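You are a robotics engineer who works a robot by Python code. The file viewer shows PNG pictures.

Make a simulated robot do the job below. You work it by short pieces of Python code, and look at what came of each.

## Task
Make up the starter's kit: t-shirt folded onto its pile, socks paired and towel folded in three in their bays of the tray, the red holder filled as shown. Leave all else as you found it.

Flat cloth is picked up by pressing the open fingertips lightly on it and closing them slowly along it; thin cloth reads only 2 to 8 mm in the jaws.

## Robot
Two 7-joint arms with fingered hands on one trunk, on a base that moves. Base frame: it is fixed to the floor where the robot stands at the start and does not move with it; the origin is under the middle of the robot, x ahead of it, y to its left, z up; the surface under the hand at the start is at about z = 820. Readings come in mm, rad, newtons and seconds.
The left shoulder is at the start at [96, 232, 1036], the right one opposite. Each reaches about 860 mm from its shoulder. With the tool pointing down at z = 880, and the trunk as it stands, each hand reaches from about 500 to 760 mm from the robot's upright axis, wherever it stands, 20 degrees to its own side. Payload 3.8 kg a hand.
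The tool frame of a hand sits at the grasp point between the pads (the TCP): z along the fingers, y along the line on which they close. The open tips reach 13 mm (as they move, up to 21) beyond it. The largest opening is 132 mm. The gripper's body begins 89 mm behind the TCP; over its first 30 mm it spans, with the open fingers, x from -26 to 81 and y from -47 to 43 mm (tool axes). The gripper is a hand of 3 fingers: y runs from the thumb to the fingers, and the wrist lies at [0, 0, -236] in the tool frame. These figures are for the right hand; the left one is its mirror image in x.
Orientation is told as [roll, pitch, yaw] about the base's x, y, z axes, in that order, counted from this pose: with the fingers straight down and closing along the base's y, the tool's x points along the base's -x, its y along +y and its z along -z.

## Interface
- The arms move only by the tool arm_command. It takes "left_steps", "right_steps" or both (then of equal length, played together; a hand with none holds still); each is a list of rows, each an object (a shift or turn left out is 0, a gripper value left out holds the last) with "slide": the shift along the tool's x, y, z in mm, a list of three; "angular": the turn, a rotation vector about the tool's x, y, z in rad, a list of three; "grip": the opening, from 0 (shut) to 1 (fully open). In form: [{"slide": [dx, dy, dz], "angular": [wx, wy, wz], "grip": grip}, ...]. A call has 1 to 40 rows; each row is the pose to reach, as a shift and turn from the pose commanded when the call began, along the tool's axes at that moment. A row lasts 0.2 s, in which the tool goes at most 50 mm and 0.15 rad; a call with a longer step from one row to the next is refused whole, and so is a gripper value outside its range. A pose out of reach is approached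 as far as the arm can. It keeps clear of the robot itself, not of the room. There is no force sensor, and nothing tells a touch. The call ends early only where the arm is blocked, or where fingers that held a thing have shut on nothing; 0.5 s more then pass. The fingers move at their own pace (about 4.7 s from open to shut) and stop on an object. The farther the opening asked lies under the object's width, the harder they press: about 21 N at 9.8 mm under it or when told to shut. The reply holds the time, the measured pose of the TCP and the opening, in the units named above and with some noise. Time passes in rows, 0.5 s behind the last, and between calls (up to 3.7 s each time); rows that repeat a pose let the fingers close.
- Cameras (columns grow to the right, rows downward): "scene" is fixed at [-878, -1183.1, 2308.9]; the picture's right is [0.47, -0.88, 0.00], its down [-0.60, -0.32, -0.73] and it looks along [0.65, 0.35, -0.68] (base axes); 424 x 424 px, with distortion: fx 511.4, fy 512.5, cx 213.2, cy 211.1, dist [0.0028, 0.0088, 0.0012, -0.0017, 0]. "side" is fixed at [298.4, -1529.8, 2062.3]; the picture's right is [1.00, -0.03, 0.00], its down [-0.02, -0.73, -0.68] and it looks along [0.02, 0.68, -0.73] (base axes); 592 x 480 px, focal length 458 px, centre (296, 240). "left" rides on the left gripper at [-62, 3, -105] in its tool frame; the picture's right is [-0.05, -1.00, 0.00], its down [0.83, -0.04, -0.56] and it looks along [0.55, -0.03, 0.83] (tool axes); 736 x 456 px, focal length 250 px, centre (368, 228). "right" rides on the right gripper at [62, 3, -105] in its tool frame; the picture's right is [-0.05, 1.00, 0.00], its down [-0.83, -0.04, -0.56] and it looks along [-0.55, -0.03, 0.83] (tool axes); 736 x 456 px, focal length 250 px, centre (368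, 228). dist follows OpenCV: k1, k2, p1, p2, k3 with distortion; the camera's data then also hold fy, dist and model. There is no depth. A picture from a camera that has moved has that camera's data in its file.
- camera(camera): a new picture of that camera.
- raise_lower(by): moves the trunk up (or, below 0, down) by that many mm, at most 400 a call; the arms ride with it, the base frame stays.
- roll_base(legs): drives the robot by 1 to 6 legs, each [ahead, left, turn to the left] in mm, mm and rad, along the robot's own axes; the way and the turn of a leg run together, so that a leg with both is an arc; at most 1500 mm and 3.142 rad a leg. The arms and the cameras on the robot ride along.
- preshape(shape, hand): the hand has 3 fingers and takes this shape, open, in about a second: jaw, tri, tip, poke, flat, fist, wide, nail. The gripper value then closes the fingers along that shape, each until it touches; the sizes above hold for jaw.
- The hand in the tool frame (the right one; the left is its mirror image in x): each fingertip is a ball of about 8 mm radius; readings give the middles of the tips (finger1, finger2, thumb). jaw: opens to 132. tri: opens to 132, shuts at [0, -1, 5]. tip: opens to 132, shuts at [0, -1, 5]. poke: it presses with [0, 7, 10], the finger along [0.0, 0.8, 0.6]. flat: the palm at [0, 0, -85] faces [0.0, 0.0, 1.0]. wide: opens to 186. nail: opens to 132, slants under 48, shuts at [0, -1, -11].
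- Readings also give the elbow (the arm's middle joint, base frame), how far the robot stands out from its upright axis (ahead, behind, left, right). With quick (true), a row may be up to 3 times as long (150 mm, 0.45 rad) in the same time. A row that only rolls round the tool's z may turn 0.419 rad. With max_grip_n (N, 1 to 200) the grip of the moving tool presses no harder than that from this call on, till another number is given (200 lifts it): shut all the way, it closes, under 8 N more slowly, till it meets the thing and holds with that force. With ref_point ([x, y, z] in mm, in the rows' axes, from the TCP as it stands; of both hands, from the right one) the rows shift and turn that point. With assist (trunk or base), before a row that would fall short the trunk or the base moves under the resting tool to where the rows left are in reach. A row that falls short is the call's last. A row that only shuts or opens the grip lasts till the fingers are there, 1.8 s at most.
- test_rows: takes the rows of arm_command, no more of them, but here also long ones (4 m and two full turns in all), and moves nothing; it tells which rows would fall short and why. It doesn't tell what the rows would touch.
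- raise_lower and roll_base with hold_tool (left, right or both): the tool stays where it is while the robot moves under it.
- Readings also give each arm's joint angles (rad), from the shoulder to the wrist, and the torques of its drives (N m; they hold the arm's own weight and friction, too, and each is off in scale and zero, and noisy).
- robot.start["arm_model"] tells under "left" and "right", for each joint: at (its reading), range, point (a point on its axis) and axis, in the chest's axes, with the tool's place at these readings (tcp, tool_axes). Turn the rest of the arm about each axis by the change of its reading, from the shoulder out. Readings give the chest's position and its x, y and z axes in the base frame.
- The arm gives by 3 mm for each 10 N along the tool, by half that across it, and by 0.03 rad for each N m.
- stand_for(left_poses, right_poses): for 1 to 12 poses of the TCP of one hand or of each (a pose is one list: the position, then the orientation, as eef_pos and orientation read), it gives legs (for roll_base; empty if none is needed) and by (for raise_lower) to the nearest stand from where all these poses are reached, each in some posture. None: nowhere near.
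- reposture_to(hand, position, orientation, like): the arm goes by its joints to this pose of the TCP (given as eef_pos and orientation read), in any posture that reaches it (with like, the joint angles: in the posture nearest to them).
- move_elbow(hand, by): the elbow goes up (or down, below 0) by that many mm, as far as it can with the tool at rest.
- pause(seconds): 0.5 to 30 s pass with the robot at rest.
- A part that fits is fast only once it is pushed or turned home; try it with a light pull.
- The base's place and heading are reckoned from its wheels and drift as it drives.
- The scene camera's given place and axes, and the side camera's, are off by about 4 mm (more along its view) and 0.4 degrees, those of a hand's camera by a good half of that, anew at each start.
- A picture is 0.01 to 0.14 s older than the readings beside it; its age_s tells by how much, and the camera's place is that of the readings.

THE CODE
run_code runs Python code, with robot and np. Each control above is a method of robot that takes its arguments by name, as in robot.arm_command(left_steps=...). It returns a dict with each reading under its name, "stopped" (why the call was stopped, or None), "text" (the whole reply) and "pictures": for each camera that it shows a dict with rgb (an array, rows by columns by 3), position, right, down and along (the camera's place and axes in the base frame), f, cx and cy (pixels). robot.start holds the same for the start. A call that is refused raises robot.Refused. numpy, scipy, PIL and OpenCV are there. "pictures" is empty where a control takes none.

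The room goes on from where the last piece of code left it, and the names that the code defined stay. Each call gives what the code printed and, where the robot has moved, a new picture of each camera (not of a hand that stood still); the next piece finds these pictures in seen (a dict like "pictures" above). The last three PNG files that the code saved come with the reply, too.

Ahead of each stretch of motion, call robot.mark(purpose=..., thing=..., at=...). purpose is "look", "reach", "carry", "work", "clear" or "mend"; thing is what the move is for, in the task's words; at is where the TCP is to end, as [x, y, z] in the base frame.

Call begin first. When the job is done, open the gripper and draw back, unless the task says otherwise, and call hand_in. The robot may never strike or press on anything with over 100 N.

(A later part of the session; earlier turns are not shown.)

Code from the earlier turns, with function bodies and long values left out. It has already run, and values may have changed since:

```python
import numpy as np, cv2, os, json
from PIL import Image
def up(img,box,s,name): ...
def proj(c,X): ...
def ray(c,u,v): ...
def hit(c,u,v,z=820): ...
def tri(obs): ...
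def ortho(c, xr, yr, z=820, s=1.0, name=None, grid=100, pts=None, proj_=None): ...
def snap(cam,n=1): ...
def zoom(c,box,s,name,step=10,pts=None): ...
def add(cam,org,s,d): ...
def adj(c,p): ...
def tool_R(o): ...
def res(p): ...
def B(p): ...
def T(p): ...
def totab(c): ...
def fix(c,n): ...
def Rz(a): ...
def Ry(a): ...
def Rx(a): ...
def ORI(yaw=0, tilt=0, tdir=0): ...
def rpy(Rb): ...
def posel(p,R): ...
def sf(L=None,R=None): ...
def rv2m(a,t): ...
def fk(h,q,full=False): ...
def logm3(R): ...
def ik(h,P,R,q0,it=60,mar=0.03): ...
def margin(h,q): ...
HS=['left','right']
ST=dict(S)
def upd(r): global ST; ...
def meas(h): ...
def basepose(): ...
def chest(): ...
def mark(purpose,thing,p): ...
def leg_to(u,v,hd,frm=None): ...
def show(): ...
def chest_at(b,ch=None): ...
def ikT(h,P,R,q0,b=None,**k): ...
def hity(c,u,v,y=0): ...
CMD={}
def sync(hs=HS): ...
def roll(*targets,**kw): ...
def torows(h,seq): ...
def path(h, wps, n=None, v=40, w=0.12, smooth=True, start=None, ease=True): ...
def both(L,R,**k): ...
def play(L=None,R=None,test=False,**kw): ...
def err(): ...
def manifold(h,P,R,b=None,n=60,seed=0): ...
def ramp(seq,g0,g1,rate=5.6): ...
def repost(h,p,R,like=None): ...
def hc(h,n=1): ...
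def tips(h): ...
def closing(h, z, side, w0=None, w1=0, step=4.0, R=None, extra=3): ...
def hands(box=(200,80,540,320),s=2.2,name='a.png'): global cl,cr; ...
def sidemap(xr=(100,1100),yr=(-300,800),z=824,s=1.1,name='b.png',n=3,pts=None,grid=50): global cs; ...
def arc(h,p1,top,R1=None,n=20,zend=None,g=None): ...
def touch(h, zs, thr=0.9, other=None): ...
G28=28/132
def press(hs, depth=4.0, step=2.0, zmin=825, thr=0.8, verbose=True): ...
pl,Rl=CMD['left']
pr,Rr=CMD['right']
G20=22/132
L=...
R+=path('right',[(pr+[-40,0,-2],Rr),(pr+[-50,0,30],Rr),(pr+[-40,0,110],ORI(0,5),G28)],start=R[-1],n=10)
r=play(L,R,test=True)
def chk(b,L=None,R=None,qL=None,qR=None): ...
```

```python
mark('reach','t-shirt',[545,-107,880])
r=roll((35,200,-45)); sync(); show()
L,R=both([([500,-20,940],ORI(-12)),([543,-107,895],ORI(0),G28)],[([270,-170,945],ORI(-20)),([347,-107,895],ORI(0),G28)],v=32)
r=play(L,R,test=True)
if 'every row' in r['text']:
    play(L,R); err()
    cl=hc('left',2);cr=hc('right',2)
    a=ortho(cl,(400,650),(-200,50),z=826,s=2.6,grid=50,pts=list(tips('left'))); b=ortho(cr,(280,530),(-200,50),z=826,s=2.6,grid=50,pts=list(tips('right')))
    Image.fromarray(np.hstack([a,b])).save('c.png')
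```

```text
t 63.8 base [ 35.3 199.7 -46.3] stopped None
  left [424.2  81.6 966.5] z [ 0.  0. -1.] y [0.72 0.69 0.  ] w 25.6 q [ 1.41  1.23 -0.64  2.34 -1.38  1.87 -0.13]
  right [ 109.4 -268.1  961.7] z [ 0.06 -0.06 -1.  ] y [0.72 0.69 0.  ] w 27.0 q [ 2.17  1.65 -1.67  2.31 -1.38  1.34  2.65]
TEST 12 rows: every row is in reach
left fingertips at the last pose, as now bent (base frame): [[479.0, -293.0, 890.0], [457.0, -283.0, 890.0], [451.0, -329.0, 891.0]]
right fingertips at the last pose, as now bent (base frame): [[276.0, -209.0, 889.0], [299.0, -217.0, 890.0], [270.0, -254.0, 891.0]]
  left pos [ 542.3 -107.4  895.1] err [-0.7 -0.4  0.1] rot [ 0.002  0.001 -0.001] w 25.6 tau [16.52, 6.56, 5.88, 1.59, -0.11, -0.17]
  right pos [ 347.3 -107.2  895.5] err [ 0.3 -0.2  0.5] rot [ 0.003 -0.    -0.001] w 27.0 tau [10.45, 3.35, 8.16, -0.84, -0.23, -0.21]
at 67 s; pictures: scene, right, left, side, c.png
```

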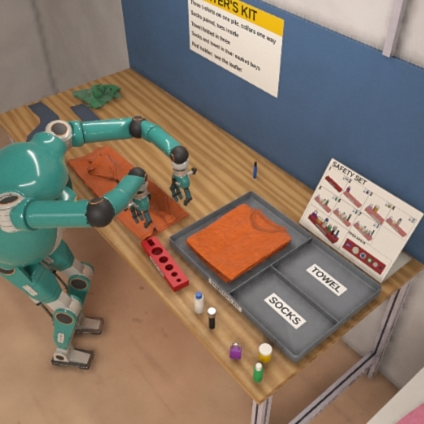

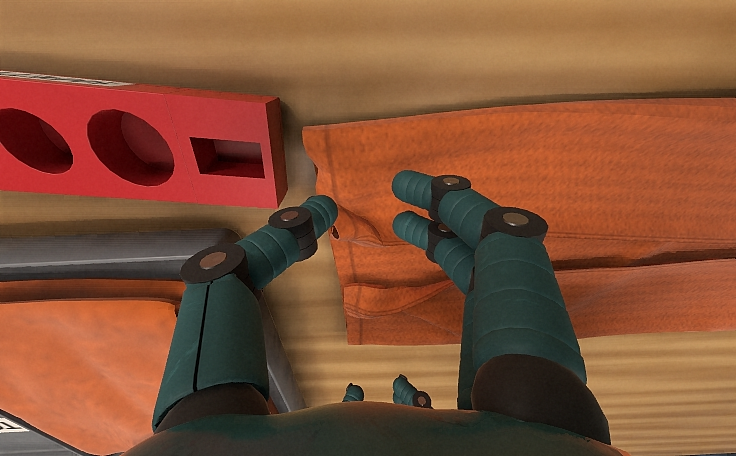

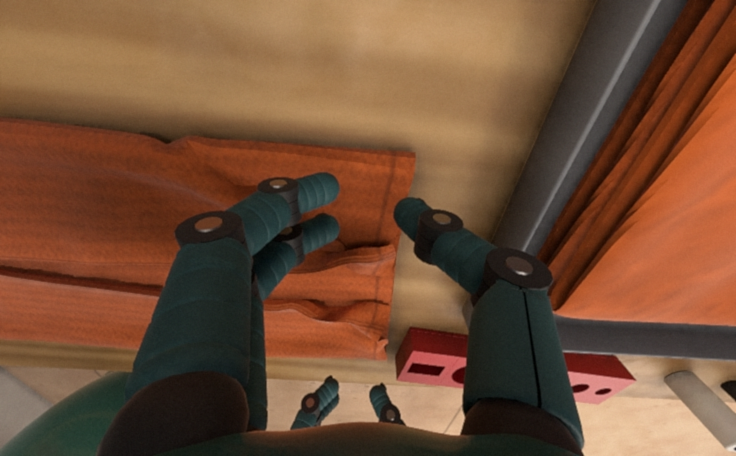

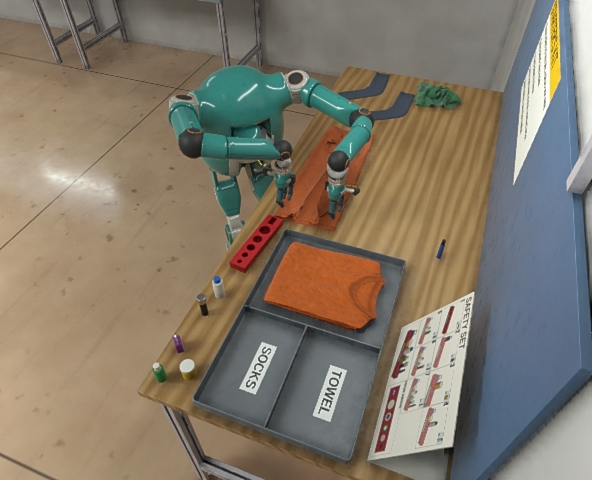

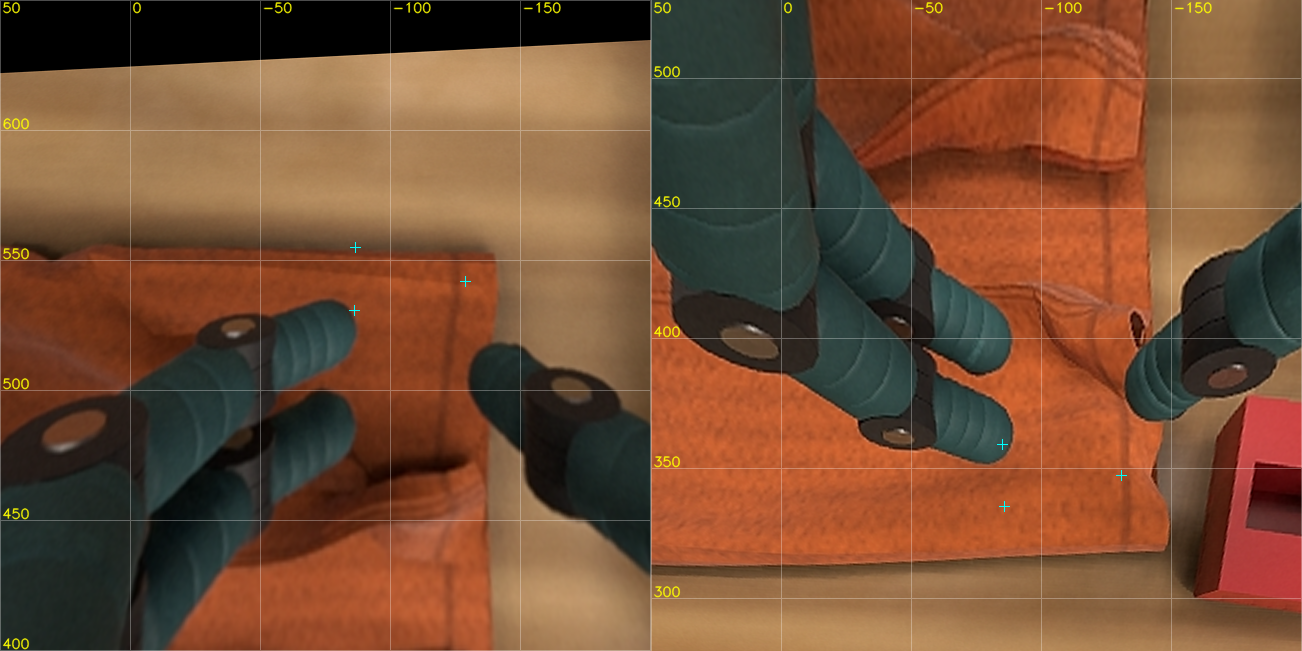

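```python
def tool_hit(h,c,u,v,x):
    p,R=meas(h); o=R.T@(c['position']-p); d=R.T@ray(c,u,v); return o+d*(x-o[0])/d[0]
for nm,uv,x in [('distal joint ctr',(289,215),10),('distal joint out',(268,222),10),('mid joint ctr',(212,260),14),('mid joint out',(180,278),14),('base out',(153,428),8)]:
    print(nm,np.round(tool_hit('right',cr,*uv,x),1))
for uv in [(267,97),(275,207)]: print('holder top corner',np.round(hit(cr,*uv,855),1))
for uv in [(280,97),(287,190)]: print('holder bottom corner',np.round(hit(cr,*uv,822),1))
```

```text
distal joint ctr [ 10.  -31.9 -13.2]
distal joint out [ 10.  -39.3 -18.1]
mid joint ctr [ 14.  -46.5 -45.7]
mid joint out [ 14.  -51.9 -53.1]
base out [  8.  -38.8 -86.5]
holder top corner [ 297.6 -155.4  855. ]
holder top corner [ 361.6 -168.   855. ]
holder bottom corner [ 301. -159.  822.]
holder bottom corner [ 364.8 -169.5  822. ]
at 67 s; pictures: none, as the robot has not moved
```

```python
mark('reach','t-shirt',[527,-110,839])
L,R=both([([528,-110,865],),([527,-110,843],)],[([345,-110,865],),([345,-110,846],)],v=25)
play(L,R)
d=press(HS,4.0,step=4.0); print(d)
L=closing('left',CMD['left'][0][2]-1,1,step=3.5);R=closing('right',CMD['right'][0][2]-1,1,step=3.5)
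play(L,R); err()
mark('work','t-shirt',[527,-80,890])
L,R=both([(CMD['left'][0]+[0,3,22],),([527,-82,885],)],[(CMD['right'][0]+[0,3,22],),([345,-82,888],)],v=16)
play(L,R); err(); hands()
```

```text
left 839.0 e 1.8   right 842.0 e 0.8
   left 836.8 e 3.3   right 838.0 e 3.5
   left 836.1 e 3.9   right 838.0 e 3.7
{'left': np.float64(839.9999999999999), 'right': np.float64(841.6999999999999)}
  left pos [526.7 -99.4 838.3] err [-0.3 -1.4  3.2] rot [-0.002  0.    -0.001] w 11.9 tau [12.97, 5.64, 3.51, 1.06, 0.0, 0.2]
  right pos [345.1 -98.8 840.1] err [ 0.1 -0.8  3.1] rot [ 0.004 -0.005 -0.001] w 9.4 tau [8.78, 2.38, 5.92, -0.48, 0.05, -0.31]
  left pos [526.7 -81.7 884.9] err [-0.3  0.3 -0.1] rot [0.    0.    0.001] w 10.1 tau [16.8, 5.22, 5.55, 0.68, 0.0, 0.0]
  right pos [345.  -82.8 888.5] err [ 0.  -0.8  0.5] rot [ 0.004 -0.002 -0.001] w 6.8 tau [10.74, 2.73, 8.78, -1.46, -0.06, -0.02]
at 74 s; pictures: scene, right, left, side, a.png
```

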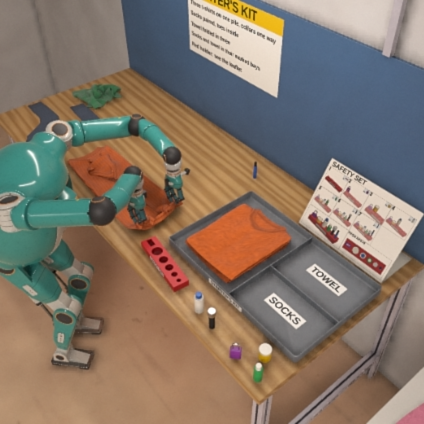

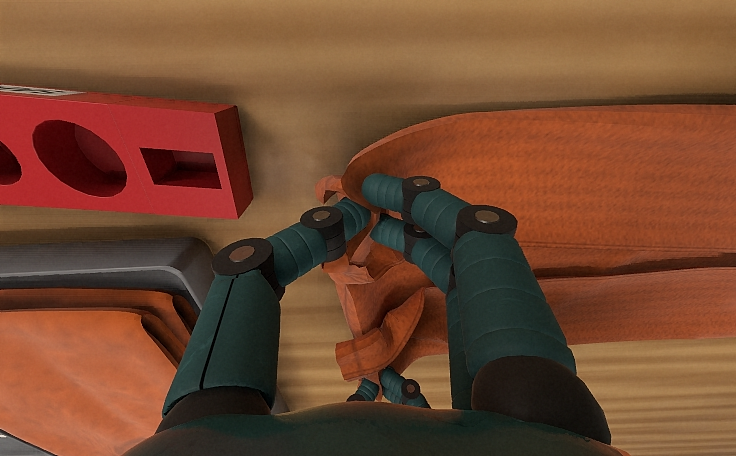

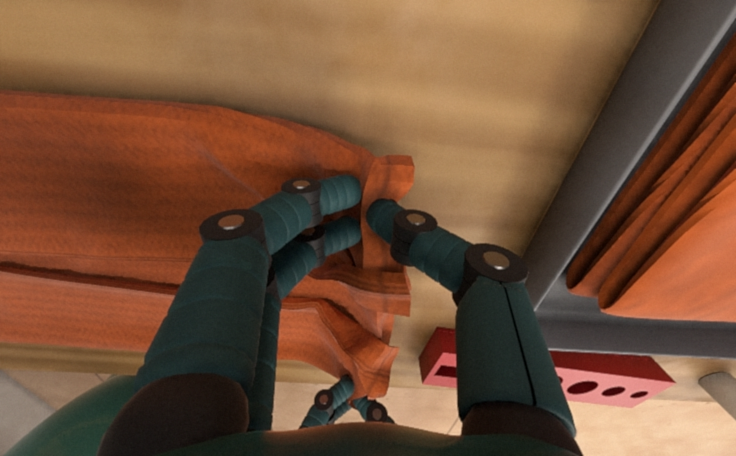

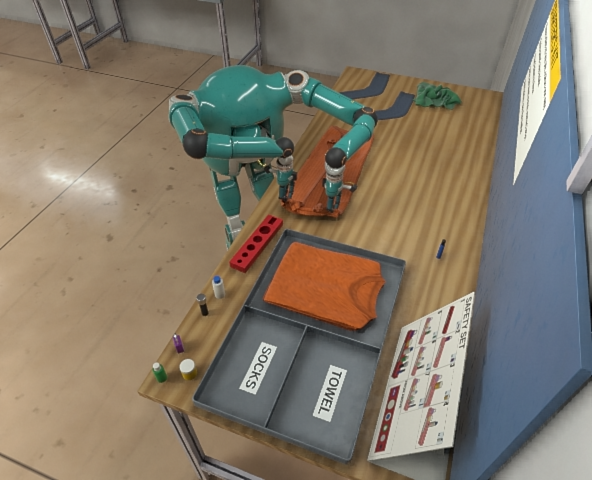

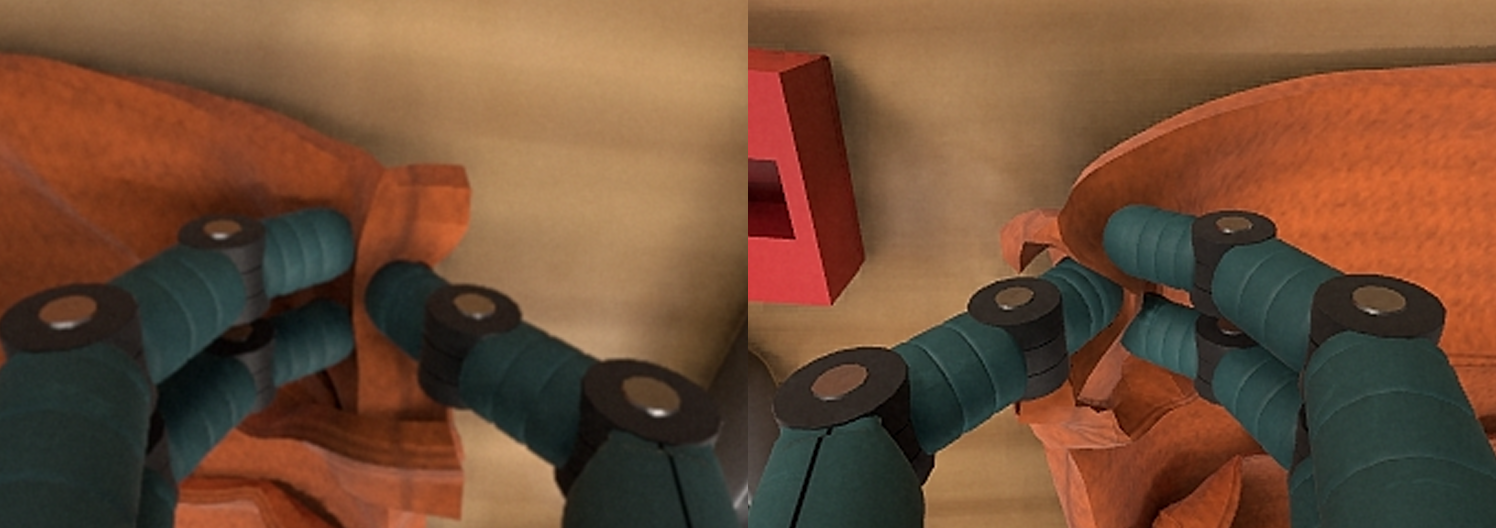

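```python
mark('work','t-shirt',[525,490,860])
L,R=both([([528,-45,955],),([529,5,1000],)],[([344,-45,958],),([343,5,1003],)],v=30)
play(L,R)
b=basepose(); print(b)
r=roll((35,b[1]+405,b[2])); sync(); show()
sidemap((250,800),(-250,700),s=1.3);
```

```text
[ 35.30026841 199.70636207 -46.38631367]
t 79.2 base [ 36.9 618.6 -46.2] stopped None
  left [527.2 423.1 999.7] z [-0.  0. -1.] y [-0.  1.  0.] w 10.1 q [ 1.72  1.23 -0.97  1.84 -1.41  1.79  0.26]
  right [ 341.4  422.  1003.5] z [ 0.01  0.   -1.  ] y [0. 1. 0.] w 6.8 q [ 2.33  0.53 -1.44  1.77 -1.17  1.41  2.47]
at 79 s; pictures: scene, right, left, side, b.png
```

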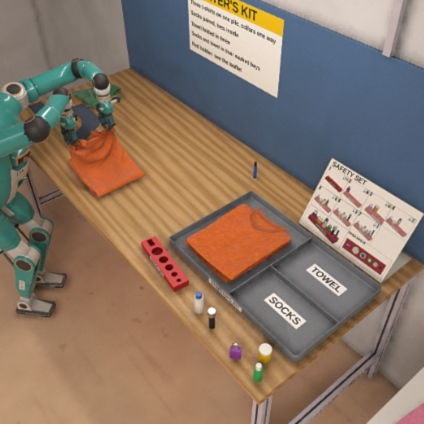

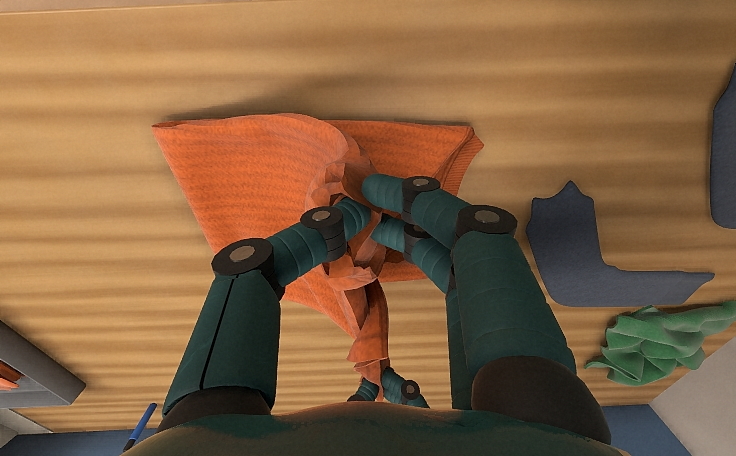

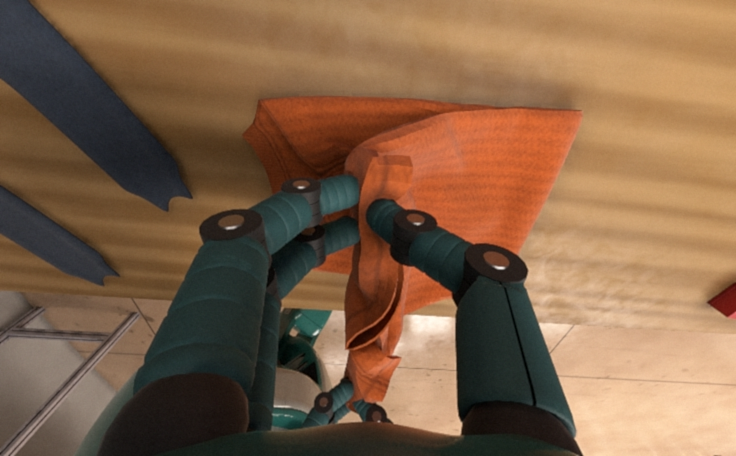

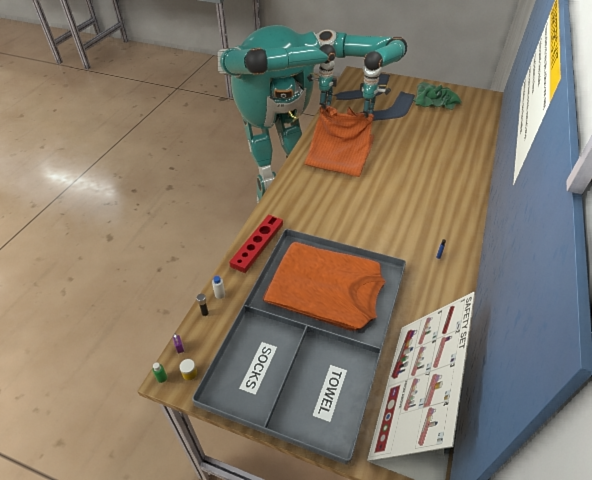

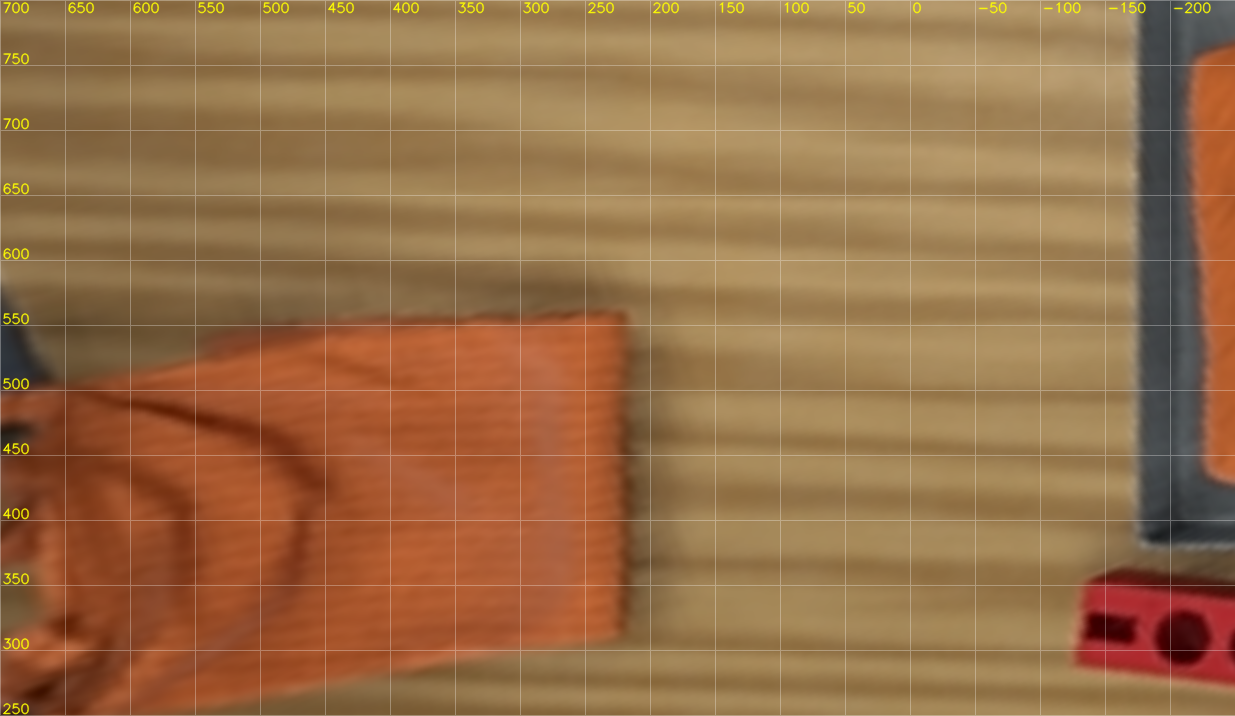

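```python
cl=hc('left',2);cr=hc('right',2)
for nm,c,uv in [('far sh corner',cl,(260,98)),('far collar pt',cl,(243,135)),('far fold corner',cl,(581,111)),('near sh corner',cr,(471,125)),('near collar pt',cr,(484,144)),('near fold corner',cr,(152,126))]:
    print(nm,np.round(hit(c,*uv,826),1))
a=ortho(cl,(280,620),(150,620),z=826,s=1.6,grid=50); b=ortho(cr,(280,620),(150,620),z=826,s=1.6,grid=50)
Image.fromarray(np.hstack([a,b])).save('c.png')
```

```text
far sh corner [552.4 533.2 826. ]
far collar pt [515.6 558.  826. ]
far fold corner [557.7 209.3 826. ]
near sh corner [342.2 534.4 826. ]
near collar pt [363.  552.3 826. ]
near fold corner [325.1 196.  826. ]
at 80 s; pictures: c.png
```

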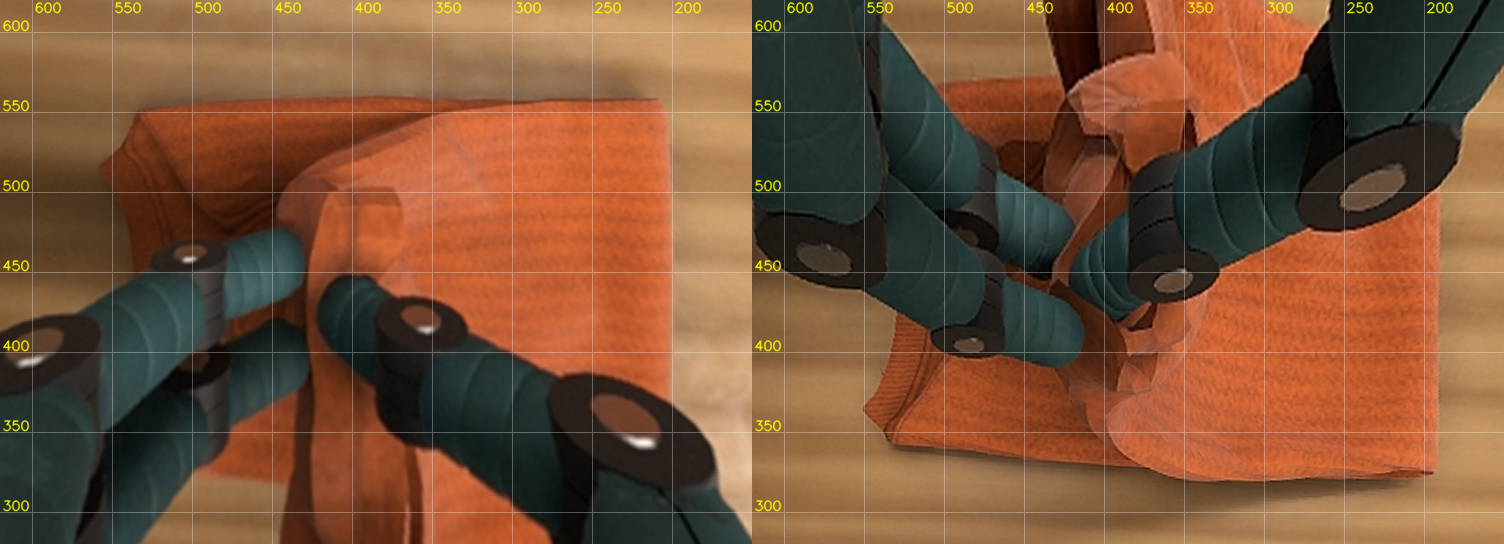

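```python
mark('work','t-shirt',[537,486,857])
L,R=both([([532,462,935],ORI(0)),([537,486,857],ORI(0))],[([344,461,938],ORI(0)),([347,486,859],ORI(0))],v=25)
r=play(L+[([537,550,851],ORI(0),None)],R+[([347,550,853],ORI(0),None)],test=True)
if 'every row' in r['text']:
    play(L,R); err(); hands((100,60,640,420),1.4); sidemap((250,650),(100,650),s=2)
```

```text
TEST 10 rows: every row is in reach
left fingertips at the last pose, as now bent (base frame): [[723.0, 306.0, 847.0], [701.0, 315.0, 847.0], [705.0, 294.0, 849.0]]
right fingertips at the last pose, as now bent (base frame): [[524.0, 386.0, 850.0], [546.0, 377.0, 849.0], [530.0, 369.0, 852.0]]
  left pos [537.5 486.4 857.1] err [0.5 0.4 0.1] rot [0.002 0.    0.002] w 10.1 tau [11.84, 7.26, 5.74, 0.0, 0.0, 0.01]
  right pos [346.7 487.2 859.2] err [-0.3  1.2  0.2] rot [-0.005 -0.     0.   ] w 6.8 tau [9.15, 3.76, 8.06, -1.27, -0.15, -0.05]
at 83 s; pictures: scene, right, left, side, a.png, b.png
```

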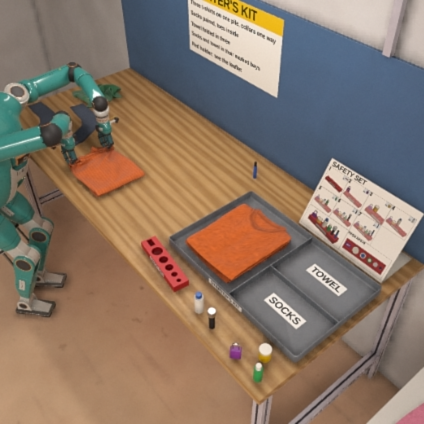

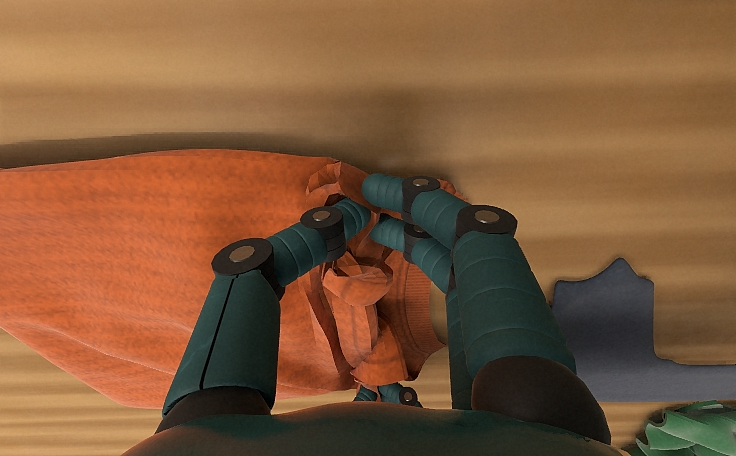

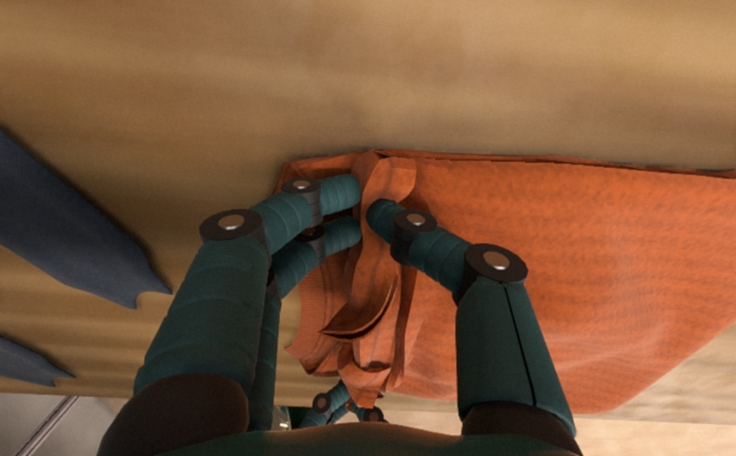

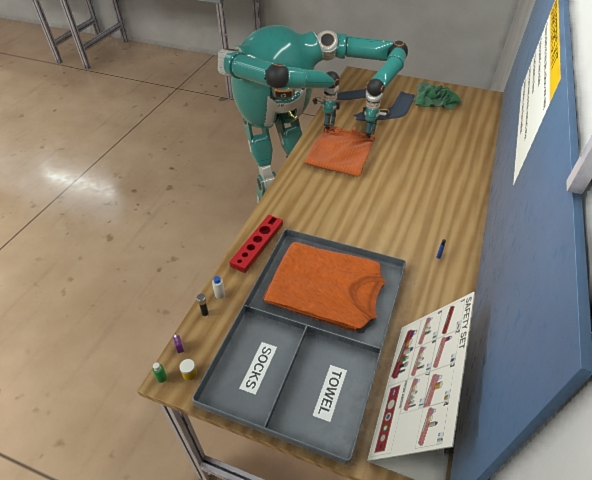

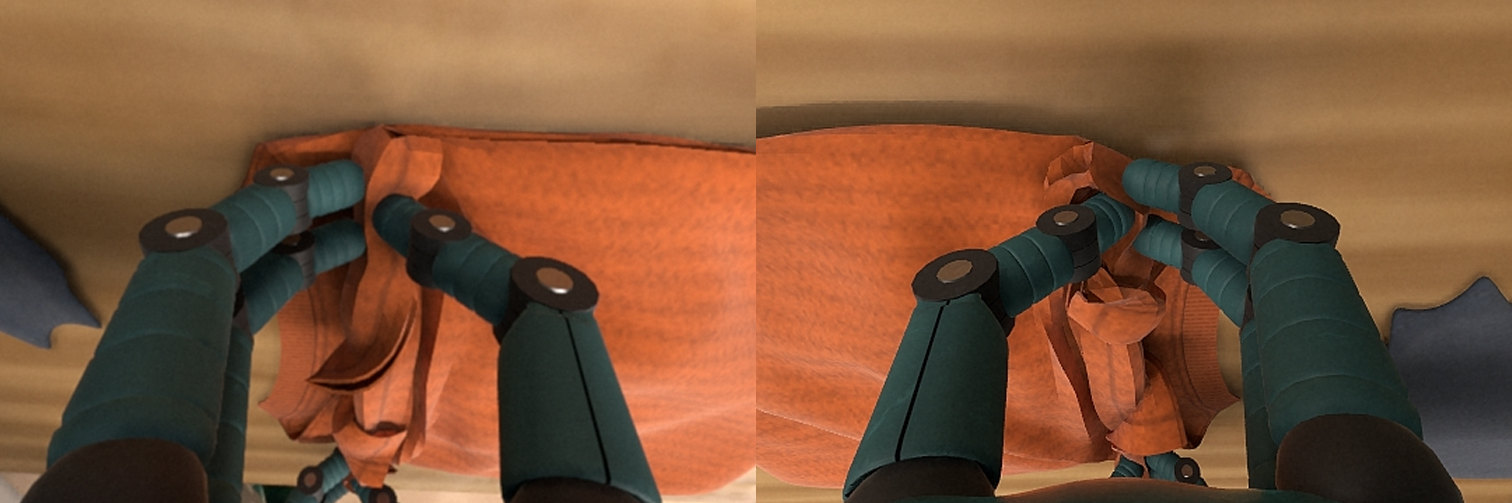

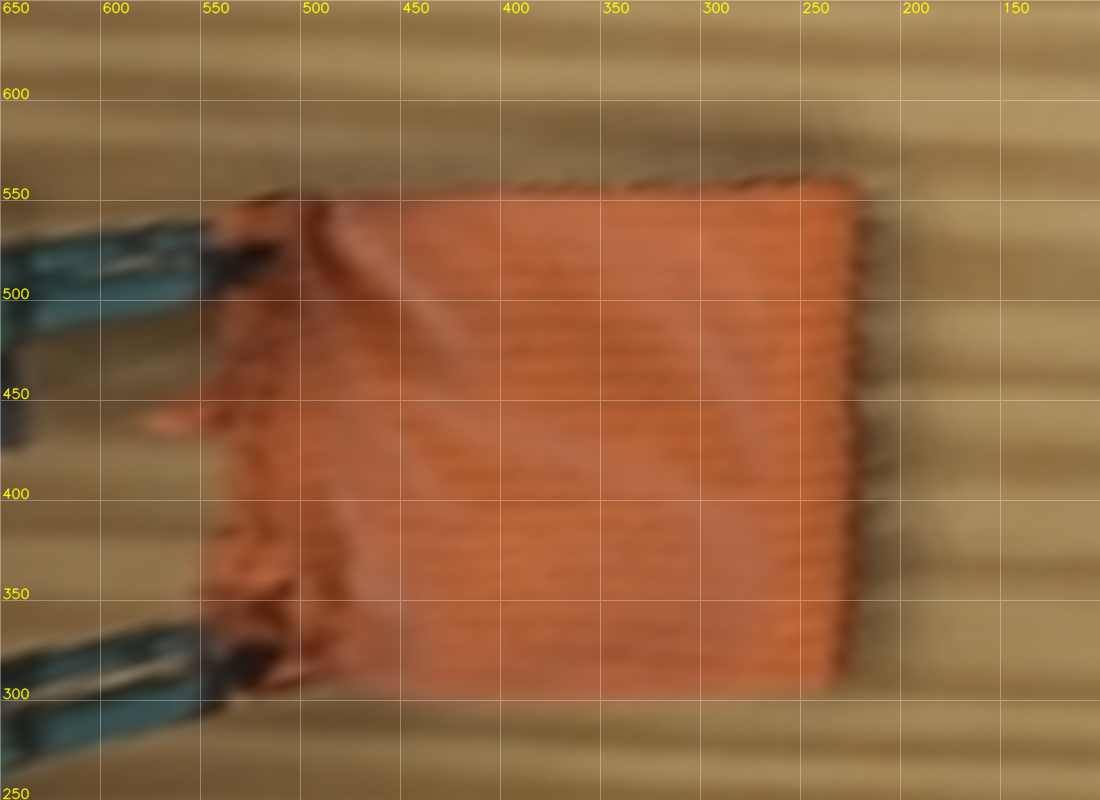

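```python
pl,Rl=CMD['left'];pr,Rr=CMD['right']
G=24/132
L=[(pl+[0,2.0*i,-0.8*i],Rl,(10+14*(i+1)/4)/132) for i in range(4)]
R=[(pr+[0,2.0*i,-0.8*i],Rr,(8+16*(i+1)/4)/132) for i in range(4)]
L+=path('left',[(pl+[0,35,-6],Rl),(pl+[0,68,-6],Rl),(pl+[-3,72,20],Rl),(pl+[-10,40,60],Rl,G)],start=L[-1],v=16)
R+=path('right',[(pr+[0,35,-6],Rr),(pr+[0,68,-6],Rr),(pr+[3,72,20],Rr),(pr+[10,40,60],Rr,G)],start=R[-1],v=16)
r=play(L,R,test=True)
if 'every row' in r['text']:
    mark('clear','t-shirt',L[-1][0]); play(L,R); err(); sidemap((250,650),(100,650),s=2)
    cl=hc('left',2);cr=hc('right',2)
    a=ortho(cl,(300,600),(380,620),z=830,s=3,grid=50); b=ortho(cr,(280,580),(380,620),z=830,s=3,grid=50)
    Image.fromarray(np.hstack([a,b])).save('c.png')
```

```text
TEST 15 rows: every row is in reach
left fingertips at the last pose, as now bent (base frame): [[704.0, 287.0, 913.0], [682.0, 297.0, 913.0], [686.0, 275.0, 915.0]]
right fingertips at the last pose, as now bent (base frame): [[524.0, 360.0, 916.0], [546.0, 351.0, 915.0], [530.0, 343.0, 918.0]]
  left pos [527.1 526.2 917.2] err [0.1 0.2 0.2] rot [0.001 0.    0.001] w 24.5 tau [8.95, 7.76, 4.98, 0.0, -0.05, -0.13]
  right pos [356.6 526.9 919.2] err [-0.4  0.9  0.2] rot [-0.005 -0.002  0.   ] w 23.0 tau [8.72, 3.99, 8.04, -1.63, -0.1, 0.01]
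at 86 s; pictures: scene, right, left, side, b.png, c.png
```

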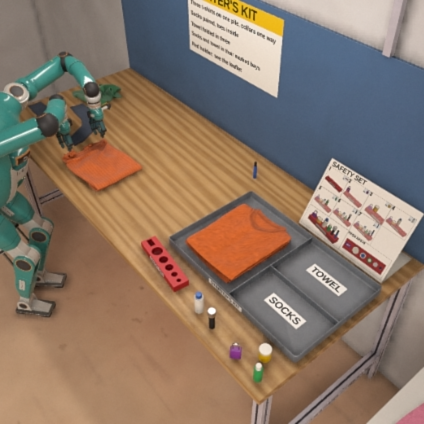

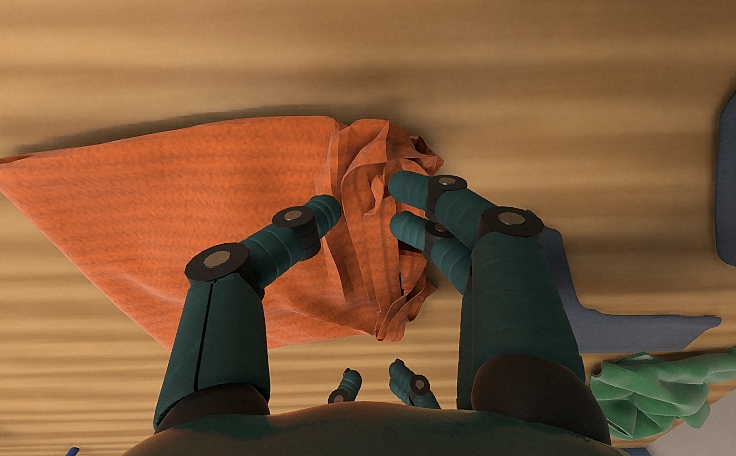

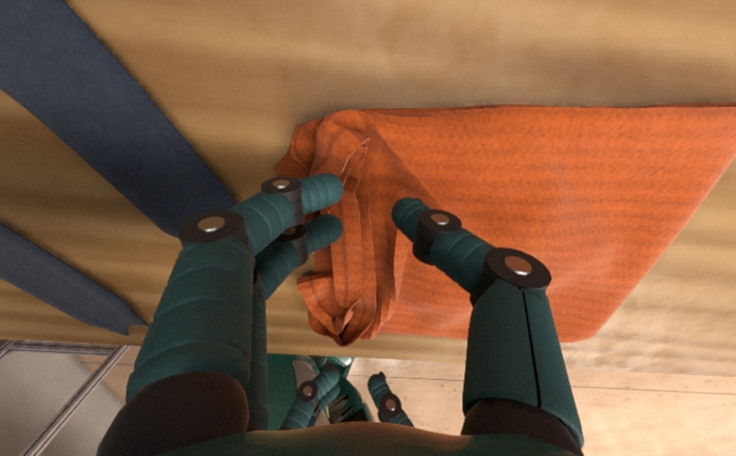

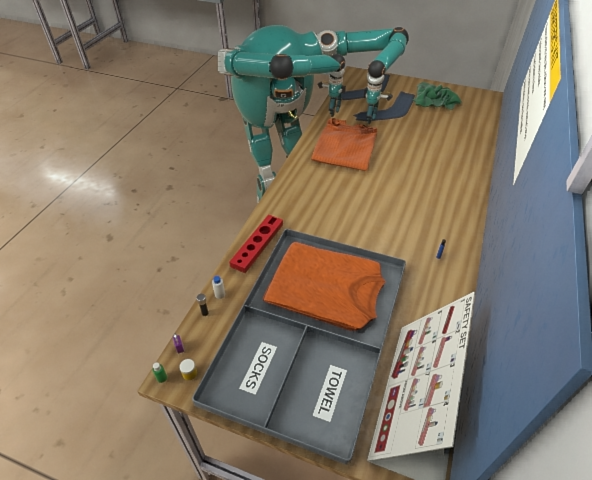

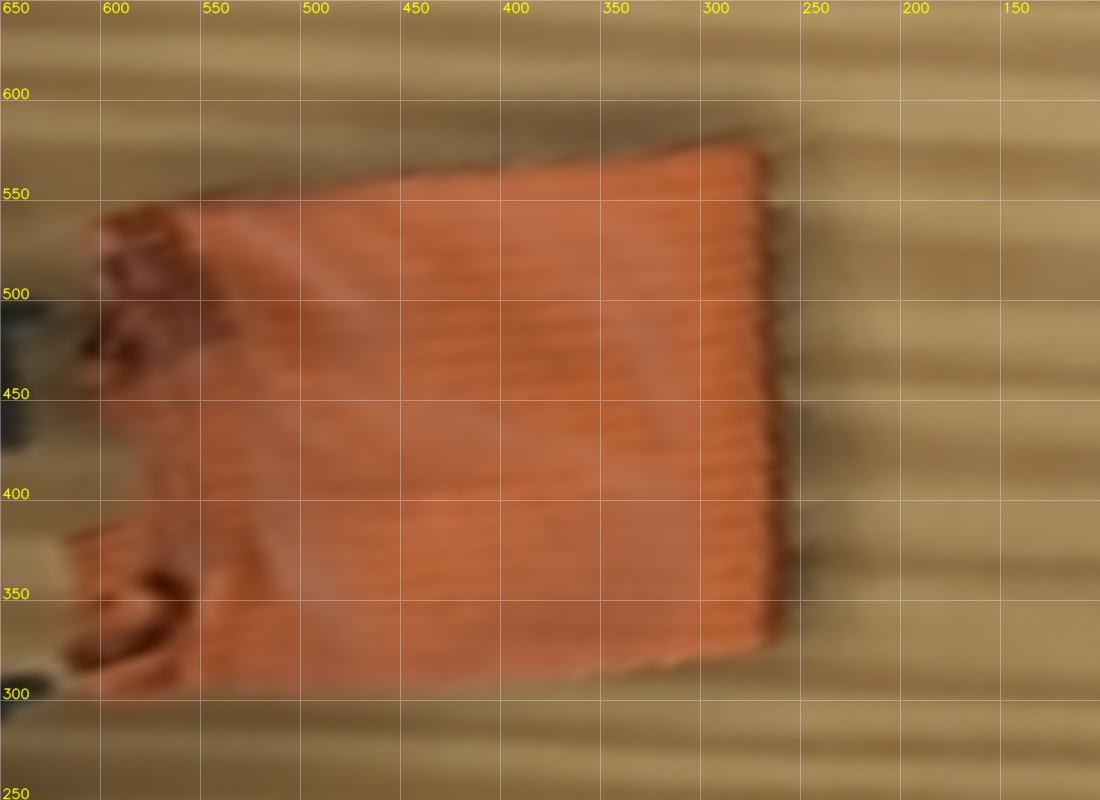

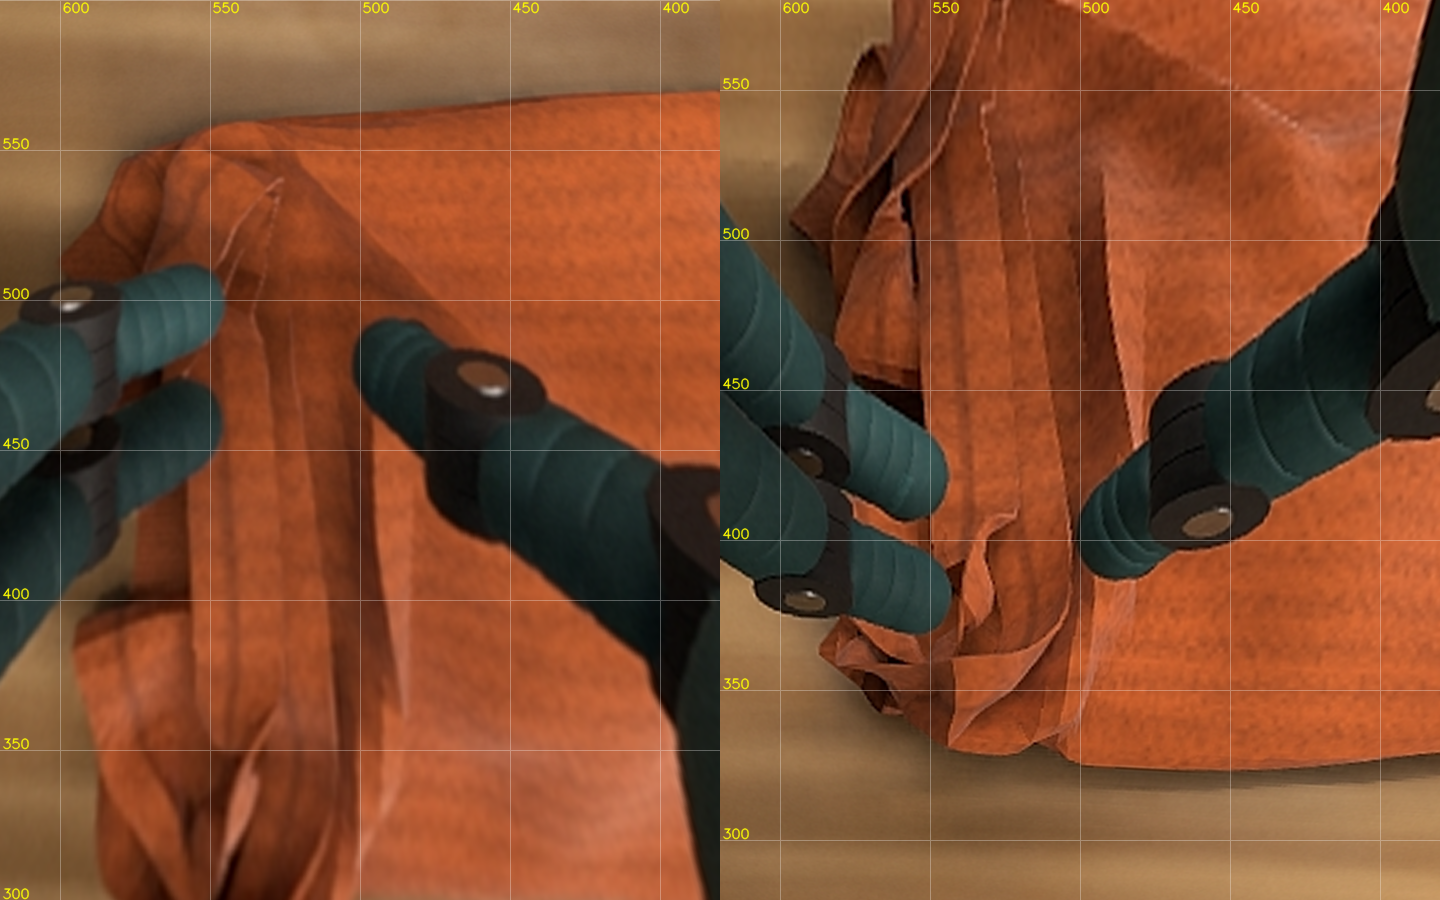

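```python
RF=ORI(4,9,94)
b=(40,500,-46)
chk(b,[([555,270,838],RF),([555,330,1000],ORI(4)),([500,450,1200],ORI(15,25,-30))],[([365,255,838],RF),([365,320,1000],ORI(4)),([330,400,1200],ORI(15,25,-30))])
print('pile')
b=(90,-370,0)
chk(b,[([600,-275,1260],ORI(90,40)),([775,-275,1230],ORI(90,45)),([600,-275,1050],ORI(90,45))],[([600,-465,1260],ORI(90,40)),([775,-465,1230],ORI(90,45)),([600,-465,1050],ORI(90,45))],qL=[2,1,-1.4,1.4,-1.3,1.4,1],qR=[2,1,-1.4,1.4,-1.3,1.4,1])
for bu in [90,0,-60]:
  for tl in [20,35,50]:
    print(bu,tl); chk((bu,-370,0),[([440,-275,895],ORI(90,tl))],qL=[2,1,-1.4,1.4,-1.3,1.4,1])
zoom(fix(snap('side',4),'side'),(240,225,410,345),6,'a.png',10);zoom(fix(snap('scene',4),'scene'),(170,190,310,300),7,'b.png',10);
```

```text
left [555 270 838] e 0.1 q [ 1.67  1.   -1.32  1.54 -1.56  1.58  0.21] mar 0.43 elbow [ 571.  529. 1115.]
   left [ 555  330 1000] e 0.1 q [ 1.94  1.38 -1.3   1.85 -1.31  1.62  0.22] mar 0.39 elbow [ 571.  628. 1214.]
   left [ 500  450 1200] e 0.1 q [ 2.43  1.72 -1.09  2.2  -1.15  1.93  0.57] mar 0.08 elbow [ 520.  742. 1274.]
   right [365 255 838] e 0.0 q [ 1.99  0.54 -1.61  1.69 -1.36  1.17  2.2 ] mar 0.8 elbow [ 139.   47. 1160.]
   right [ 365  320 1000] e 0.0 q [ 2.38  0.47 -1.49  1.69 -1.13  1.38  2.37] mar 0.59 elbow [ 155.  112. 1279.]
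   right [ 330  400 1200] e 0.1 q [ 2.75  0.47 -1.14  1.72 -1.18  1.65  2.46] mar 0.22 elbow [ 110.  184. 1385.]
pile
   left [ 600 -275 1260] e 0.1 q [ 2.56  1.09 -1.31  1.78 -1.52  1.65  1.26] mar 0.35 elbow [ 373.   -2. 1344.]
   left [ 775 -275 1230] e 0.0 q [ 2.38  0.88 -1.39  1.27 -1.76  1.39  0.95] mar 0.59 elbow [ 429.  -55. 1302.]
   left [ 600 -275 1050] e 0.1 q [ 2.23  1.1  -1.49  2.28 -2.01  1.46  1.73] mar 0.24 elbow [ 414.   20. 1265.]
   right [ 600 -465 1260] e 0.1 q [ 2.56  1.08 -1.31  1.78 -1.52  1.65  1.26] mar 0.35 elbow [ 373. -738. 1345.]
   right [ 775 -465 1230] e 0.0 q [ 2.38  0.87 -1.39  1.27 -1.76  1.39  0.95] mar 0.59 elbow [ 429. -685. 1302.]
   right [ 600 -465 1050] e 0.1 q [ 2.23  1.1  -1.49  2.27 -2.01  1.46  1.73] mar 0.24 elbow [ 415. -760. 1265.]
90 20
   left [ 440 -275  895] e 13.8 q [ 1.44  0.78 -0.96  2.48 -2.01  1.98  1.82] mar 0.03 elbow [ 442.   -4. 1034.]
90 35
   left [ 440 -275  895] e 60.5 q [ 1.63  0.71 -1.27  2.48 -2.23  1.98  2.01] mar 0.03 elbow [ 467.  -45. 1070.]
90 50
   left [ 440 -275  895] e 73.8 q [ 2.55  0.21 -2.17  2.48 -2.18  1.43  2.97] mar 0.03 elbow [ 418. -267. 1289.]
0 20
   left [ 440 -275  895] e 0.1 q [ 2.01  1.02 -1.59  2.26 -1.87  1.32  1.74] mar 0.26 elbow [ 352.   12. 1202.]
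0 35
   left [ 440 -275  895] e 0.2 q [ 1.99  0.97 -1.66  2.42 -2.24  1.46  2.01] mar 0.09 elbow [3.59e+02 1.00e+00 1.19e+03]
0 50
   left [ 440 -275  895] e 2.0 q [ 2.66  0.37 -2.47  2.48 -2.53  1.17  2.97] mar 0.03 elbow [ 320. -215. 1333.]
-60 20
   left [ 440 -275  895] e 0.0 q [ 1.99  0.99 -1.59  2.04 -1.84  1.27  1.56] mar 0.47 elbow [ 296.    6. 1196.]
-60 35
   left [ 440 -275  895] e 0.1 q [ 1.97  0.99 -1.65  2.23 -2.21  1.34  1.83] mar 0.29 elbow [ 297.    7. 1188.]
-60 50
   left [ 440 -275  895] e 0.2 q [ 1.92  0.93 -1.74  2.34 -2.6   1.52  2.04] mar 0.17 elbow [ 306.   -4. 1165.]
at 86 s; pictures: a.png, b.png
```

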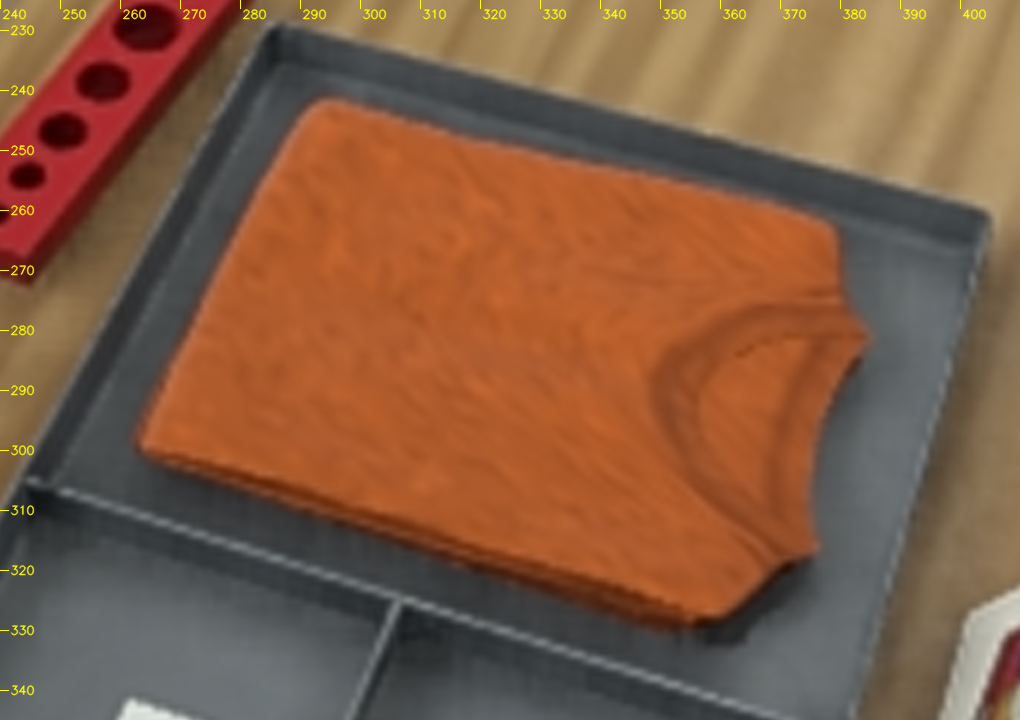

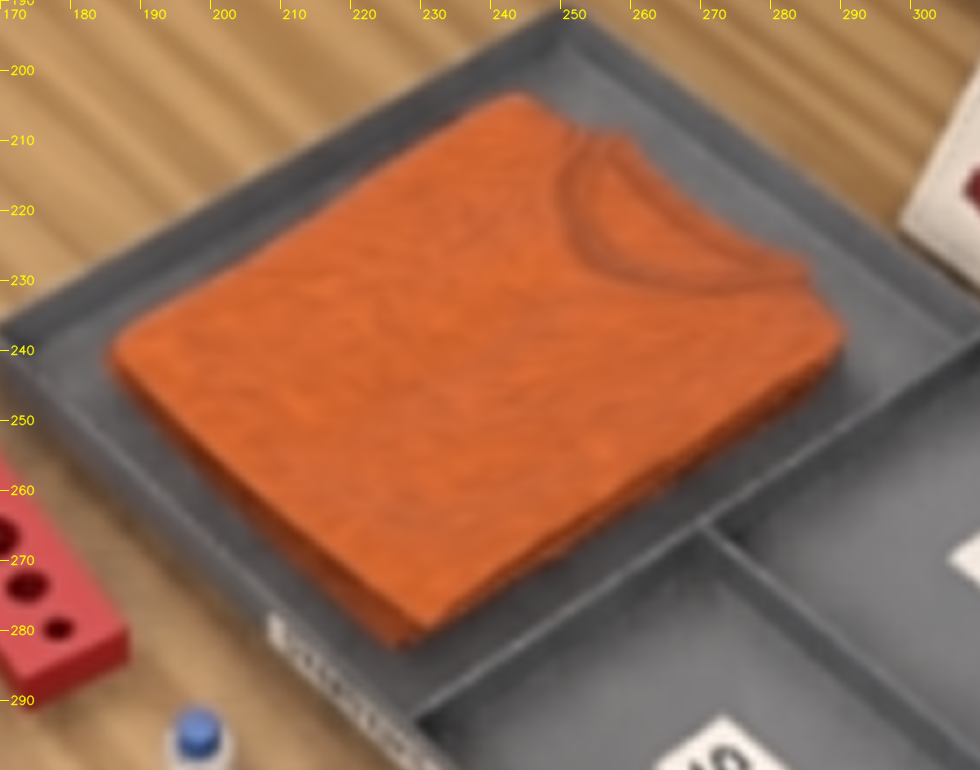

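```python
sd=fix(snap('side'),'side');sc=fix(snap('scene'),'scene')
pp={'NL':((315,100),(112,345)),'NR':((138,440),(428,625)),'FL':((835,228),(518,92)),'FR':((712,615),(843,335)),'cL':((870,340),(625,138)),'cR':((818,552),(808,268))}
PILE={}
for k,(a,b_) in pp.items():
    X,e=tri([(sd,240+a[0]/6,225+a[1]/6),(sc,170+b_[0]/7,190+b_[1]/7)]); PILE[k]=X; print(k,np.round(X),e)
mark('reach','t-shirt',[555,268,890])
r=roll((40,500,-46)); sync(); show()
G36=36/132
L,R=both([([550,275,905],RF,G36)],[([368,262,905],RF,G36)],v=30)
r=play(L,R,test=True)
if 'every row' in r['text']:
    play(L,R); err()
    cl=hc('left',2);cr=hc('right',2)
    a=ortho(cl,(420,640),(170,400),z=830,s=3,grid=50,pts=list(tips('left'))); b=ortho(cr,(290,510),(170,400),z=830,s=3,grid=50,pts=list(tips('right')))
    Image.fromarray(np.hstack([a,b])).save('c.png')
```

```text
NL [ 445. -263.  859.] [0.9 0.9]
NR [ 447. -532.  864.] [1.7 1.7]
FL [ 760. -254.  863.] [0.3 0.3]
FR [ 763. -525.  864.] [1.7 1.7]
cL [ 796. -311.  844.] [0.3 0.3]
cR [ 803. -458.  843.] [0.7 0.7]
t 88.1 base [ 35.1 499.3 -46.2] stopped None
  left [530.7 406.2 916.6] z [-0.  0. -1.] y [-0.  1.  0.] w 24.5 q [ 1.42  1.55 -0.97  2.16 -1.46  1.53  0.21]
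  right [360.3 406.9 918.7] z [ 0. -0. -1.] y [-0.  1. -0.] w 23.0 q [ 2.28  0.19 -1.5   1.67 -1.3   1.3   2.67]
TEST 7 rows: every row is in reach
left fingertips at the last pose, as now bent (base frame): [[632.0, 59.0, 904.0], [609.0, 66.0, 904.0], [607.0, 24.0, 898.0]]
right fingertips at the last pose, as now bent (base frame): [[436.0, 124.0, 903.0], [459.0, 116.0, 903.0], [434.0, 82.0, 898.0]]
  left pos [550.7 275.9 905.6] err [0.7 0.9 0.6] rot [ 0.    -0.002  0.003] w 35.6 tau [15.01, 6.29, 5.7, 0.66, 0.08, 0.07]
  right pos [367.7 262.2 904.8] err [-0.3  0.2 -0.2] rot [-0.003 -0.002  0.002] w 34.2 tau [10.99, 2.8, 8.7, -1.0, -0.05, -0.23]
at 91 s; pictures: scene, right, left, side, c.png
```

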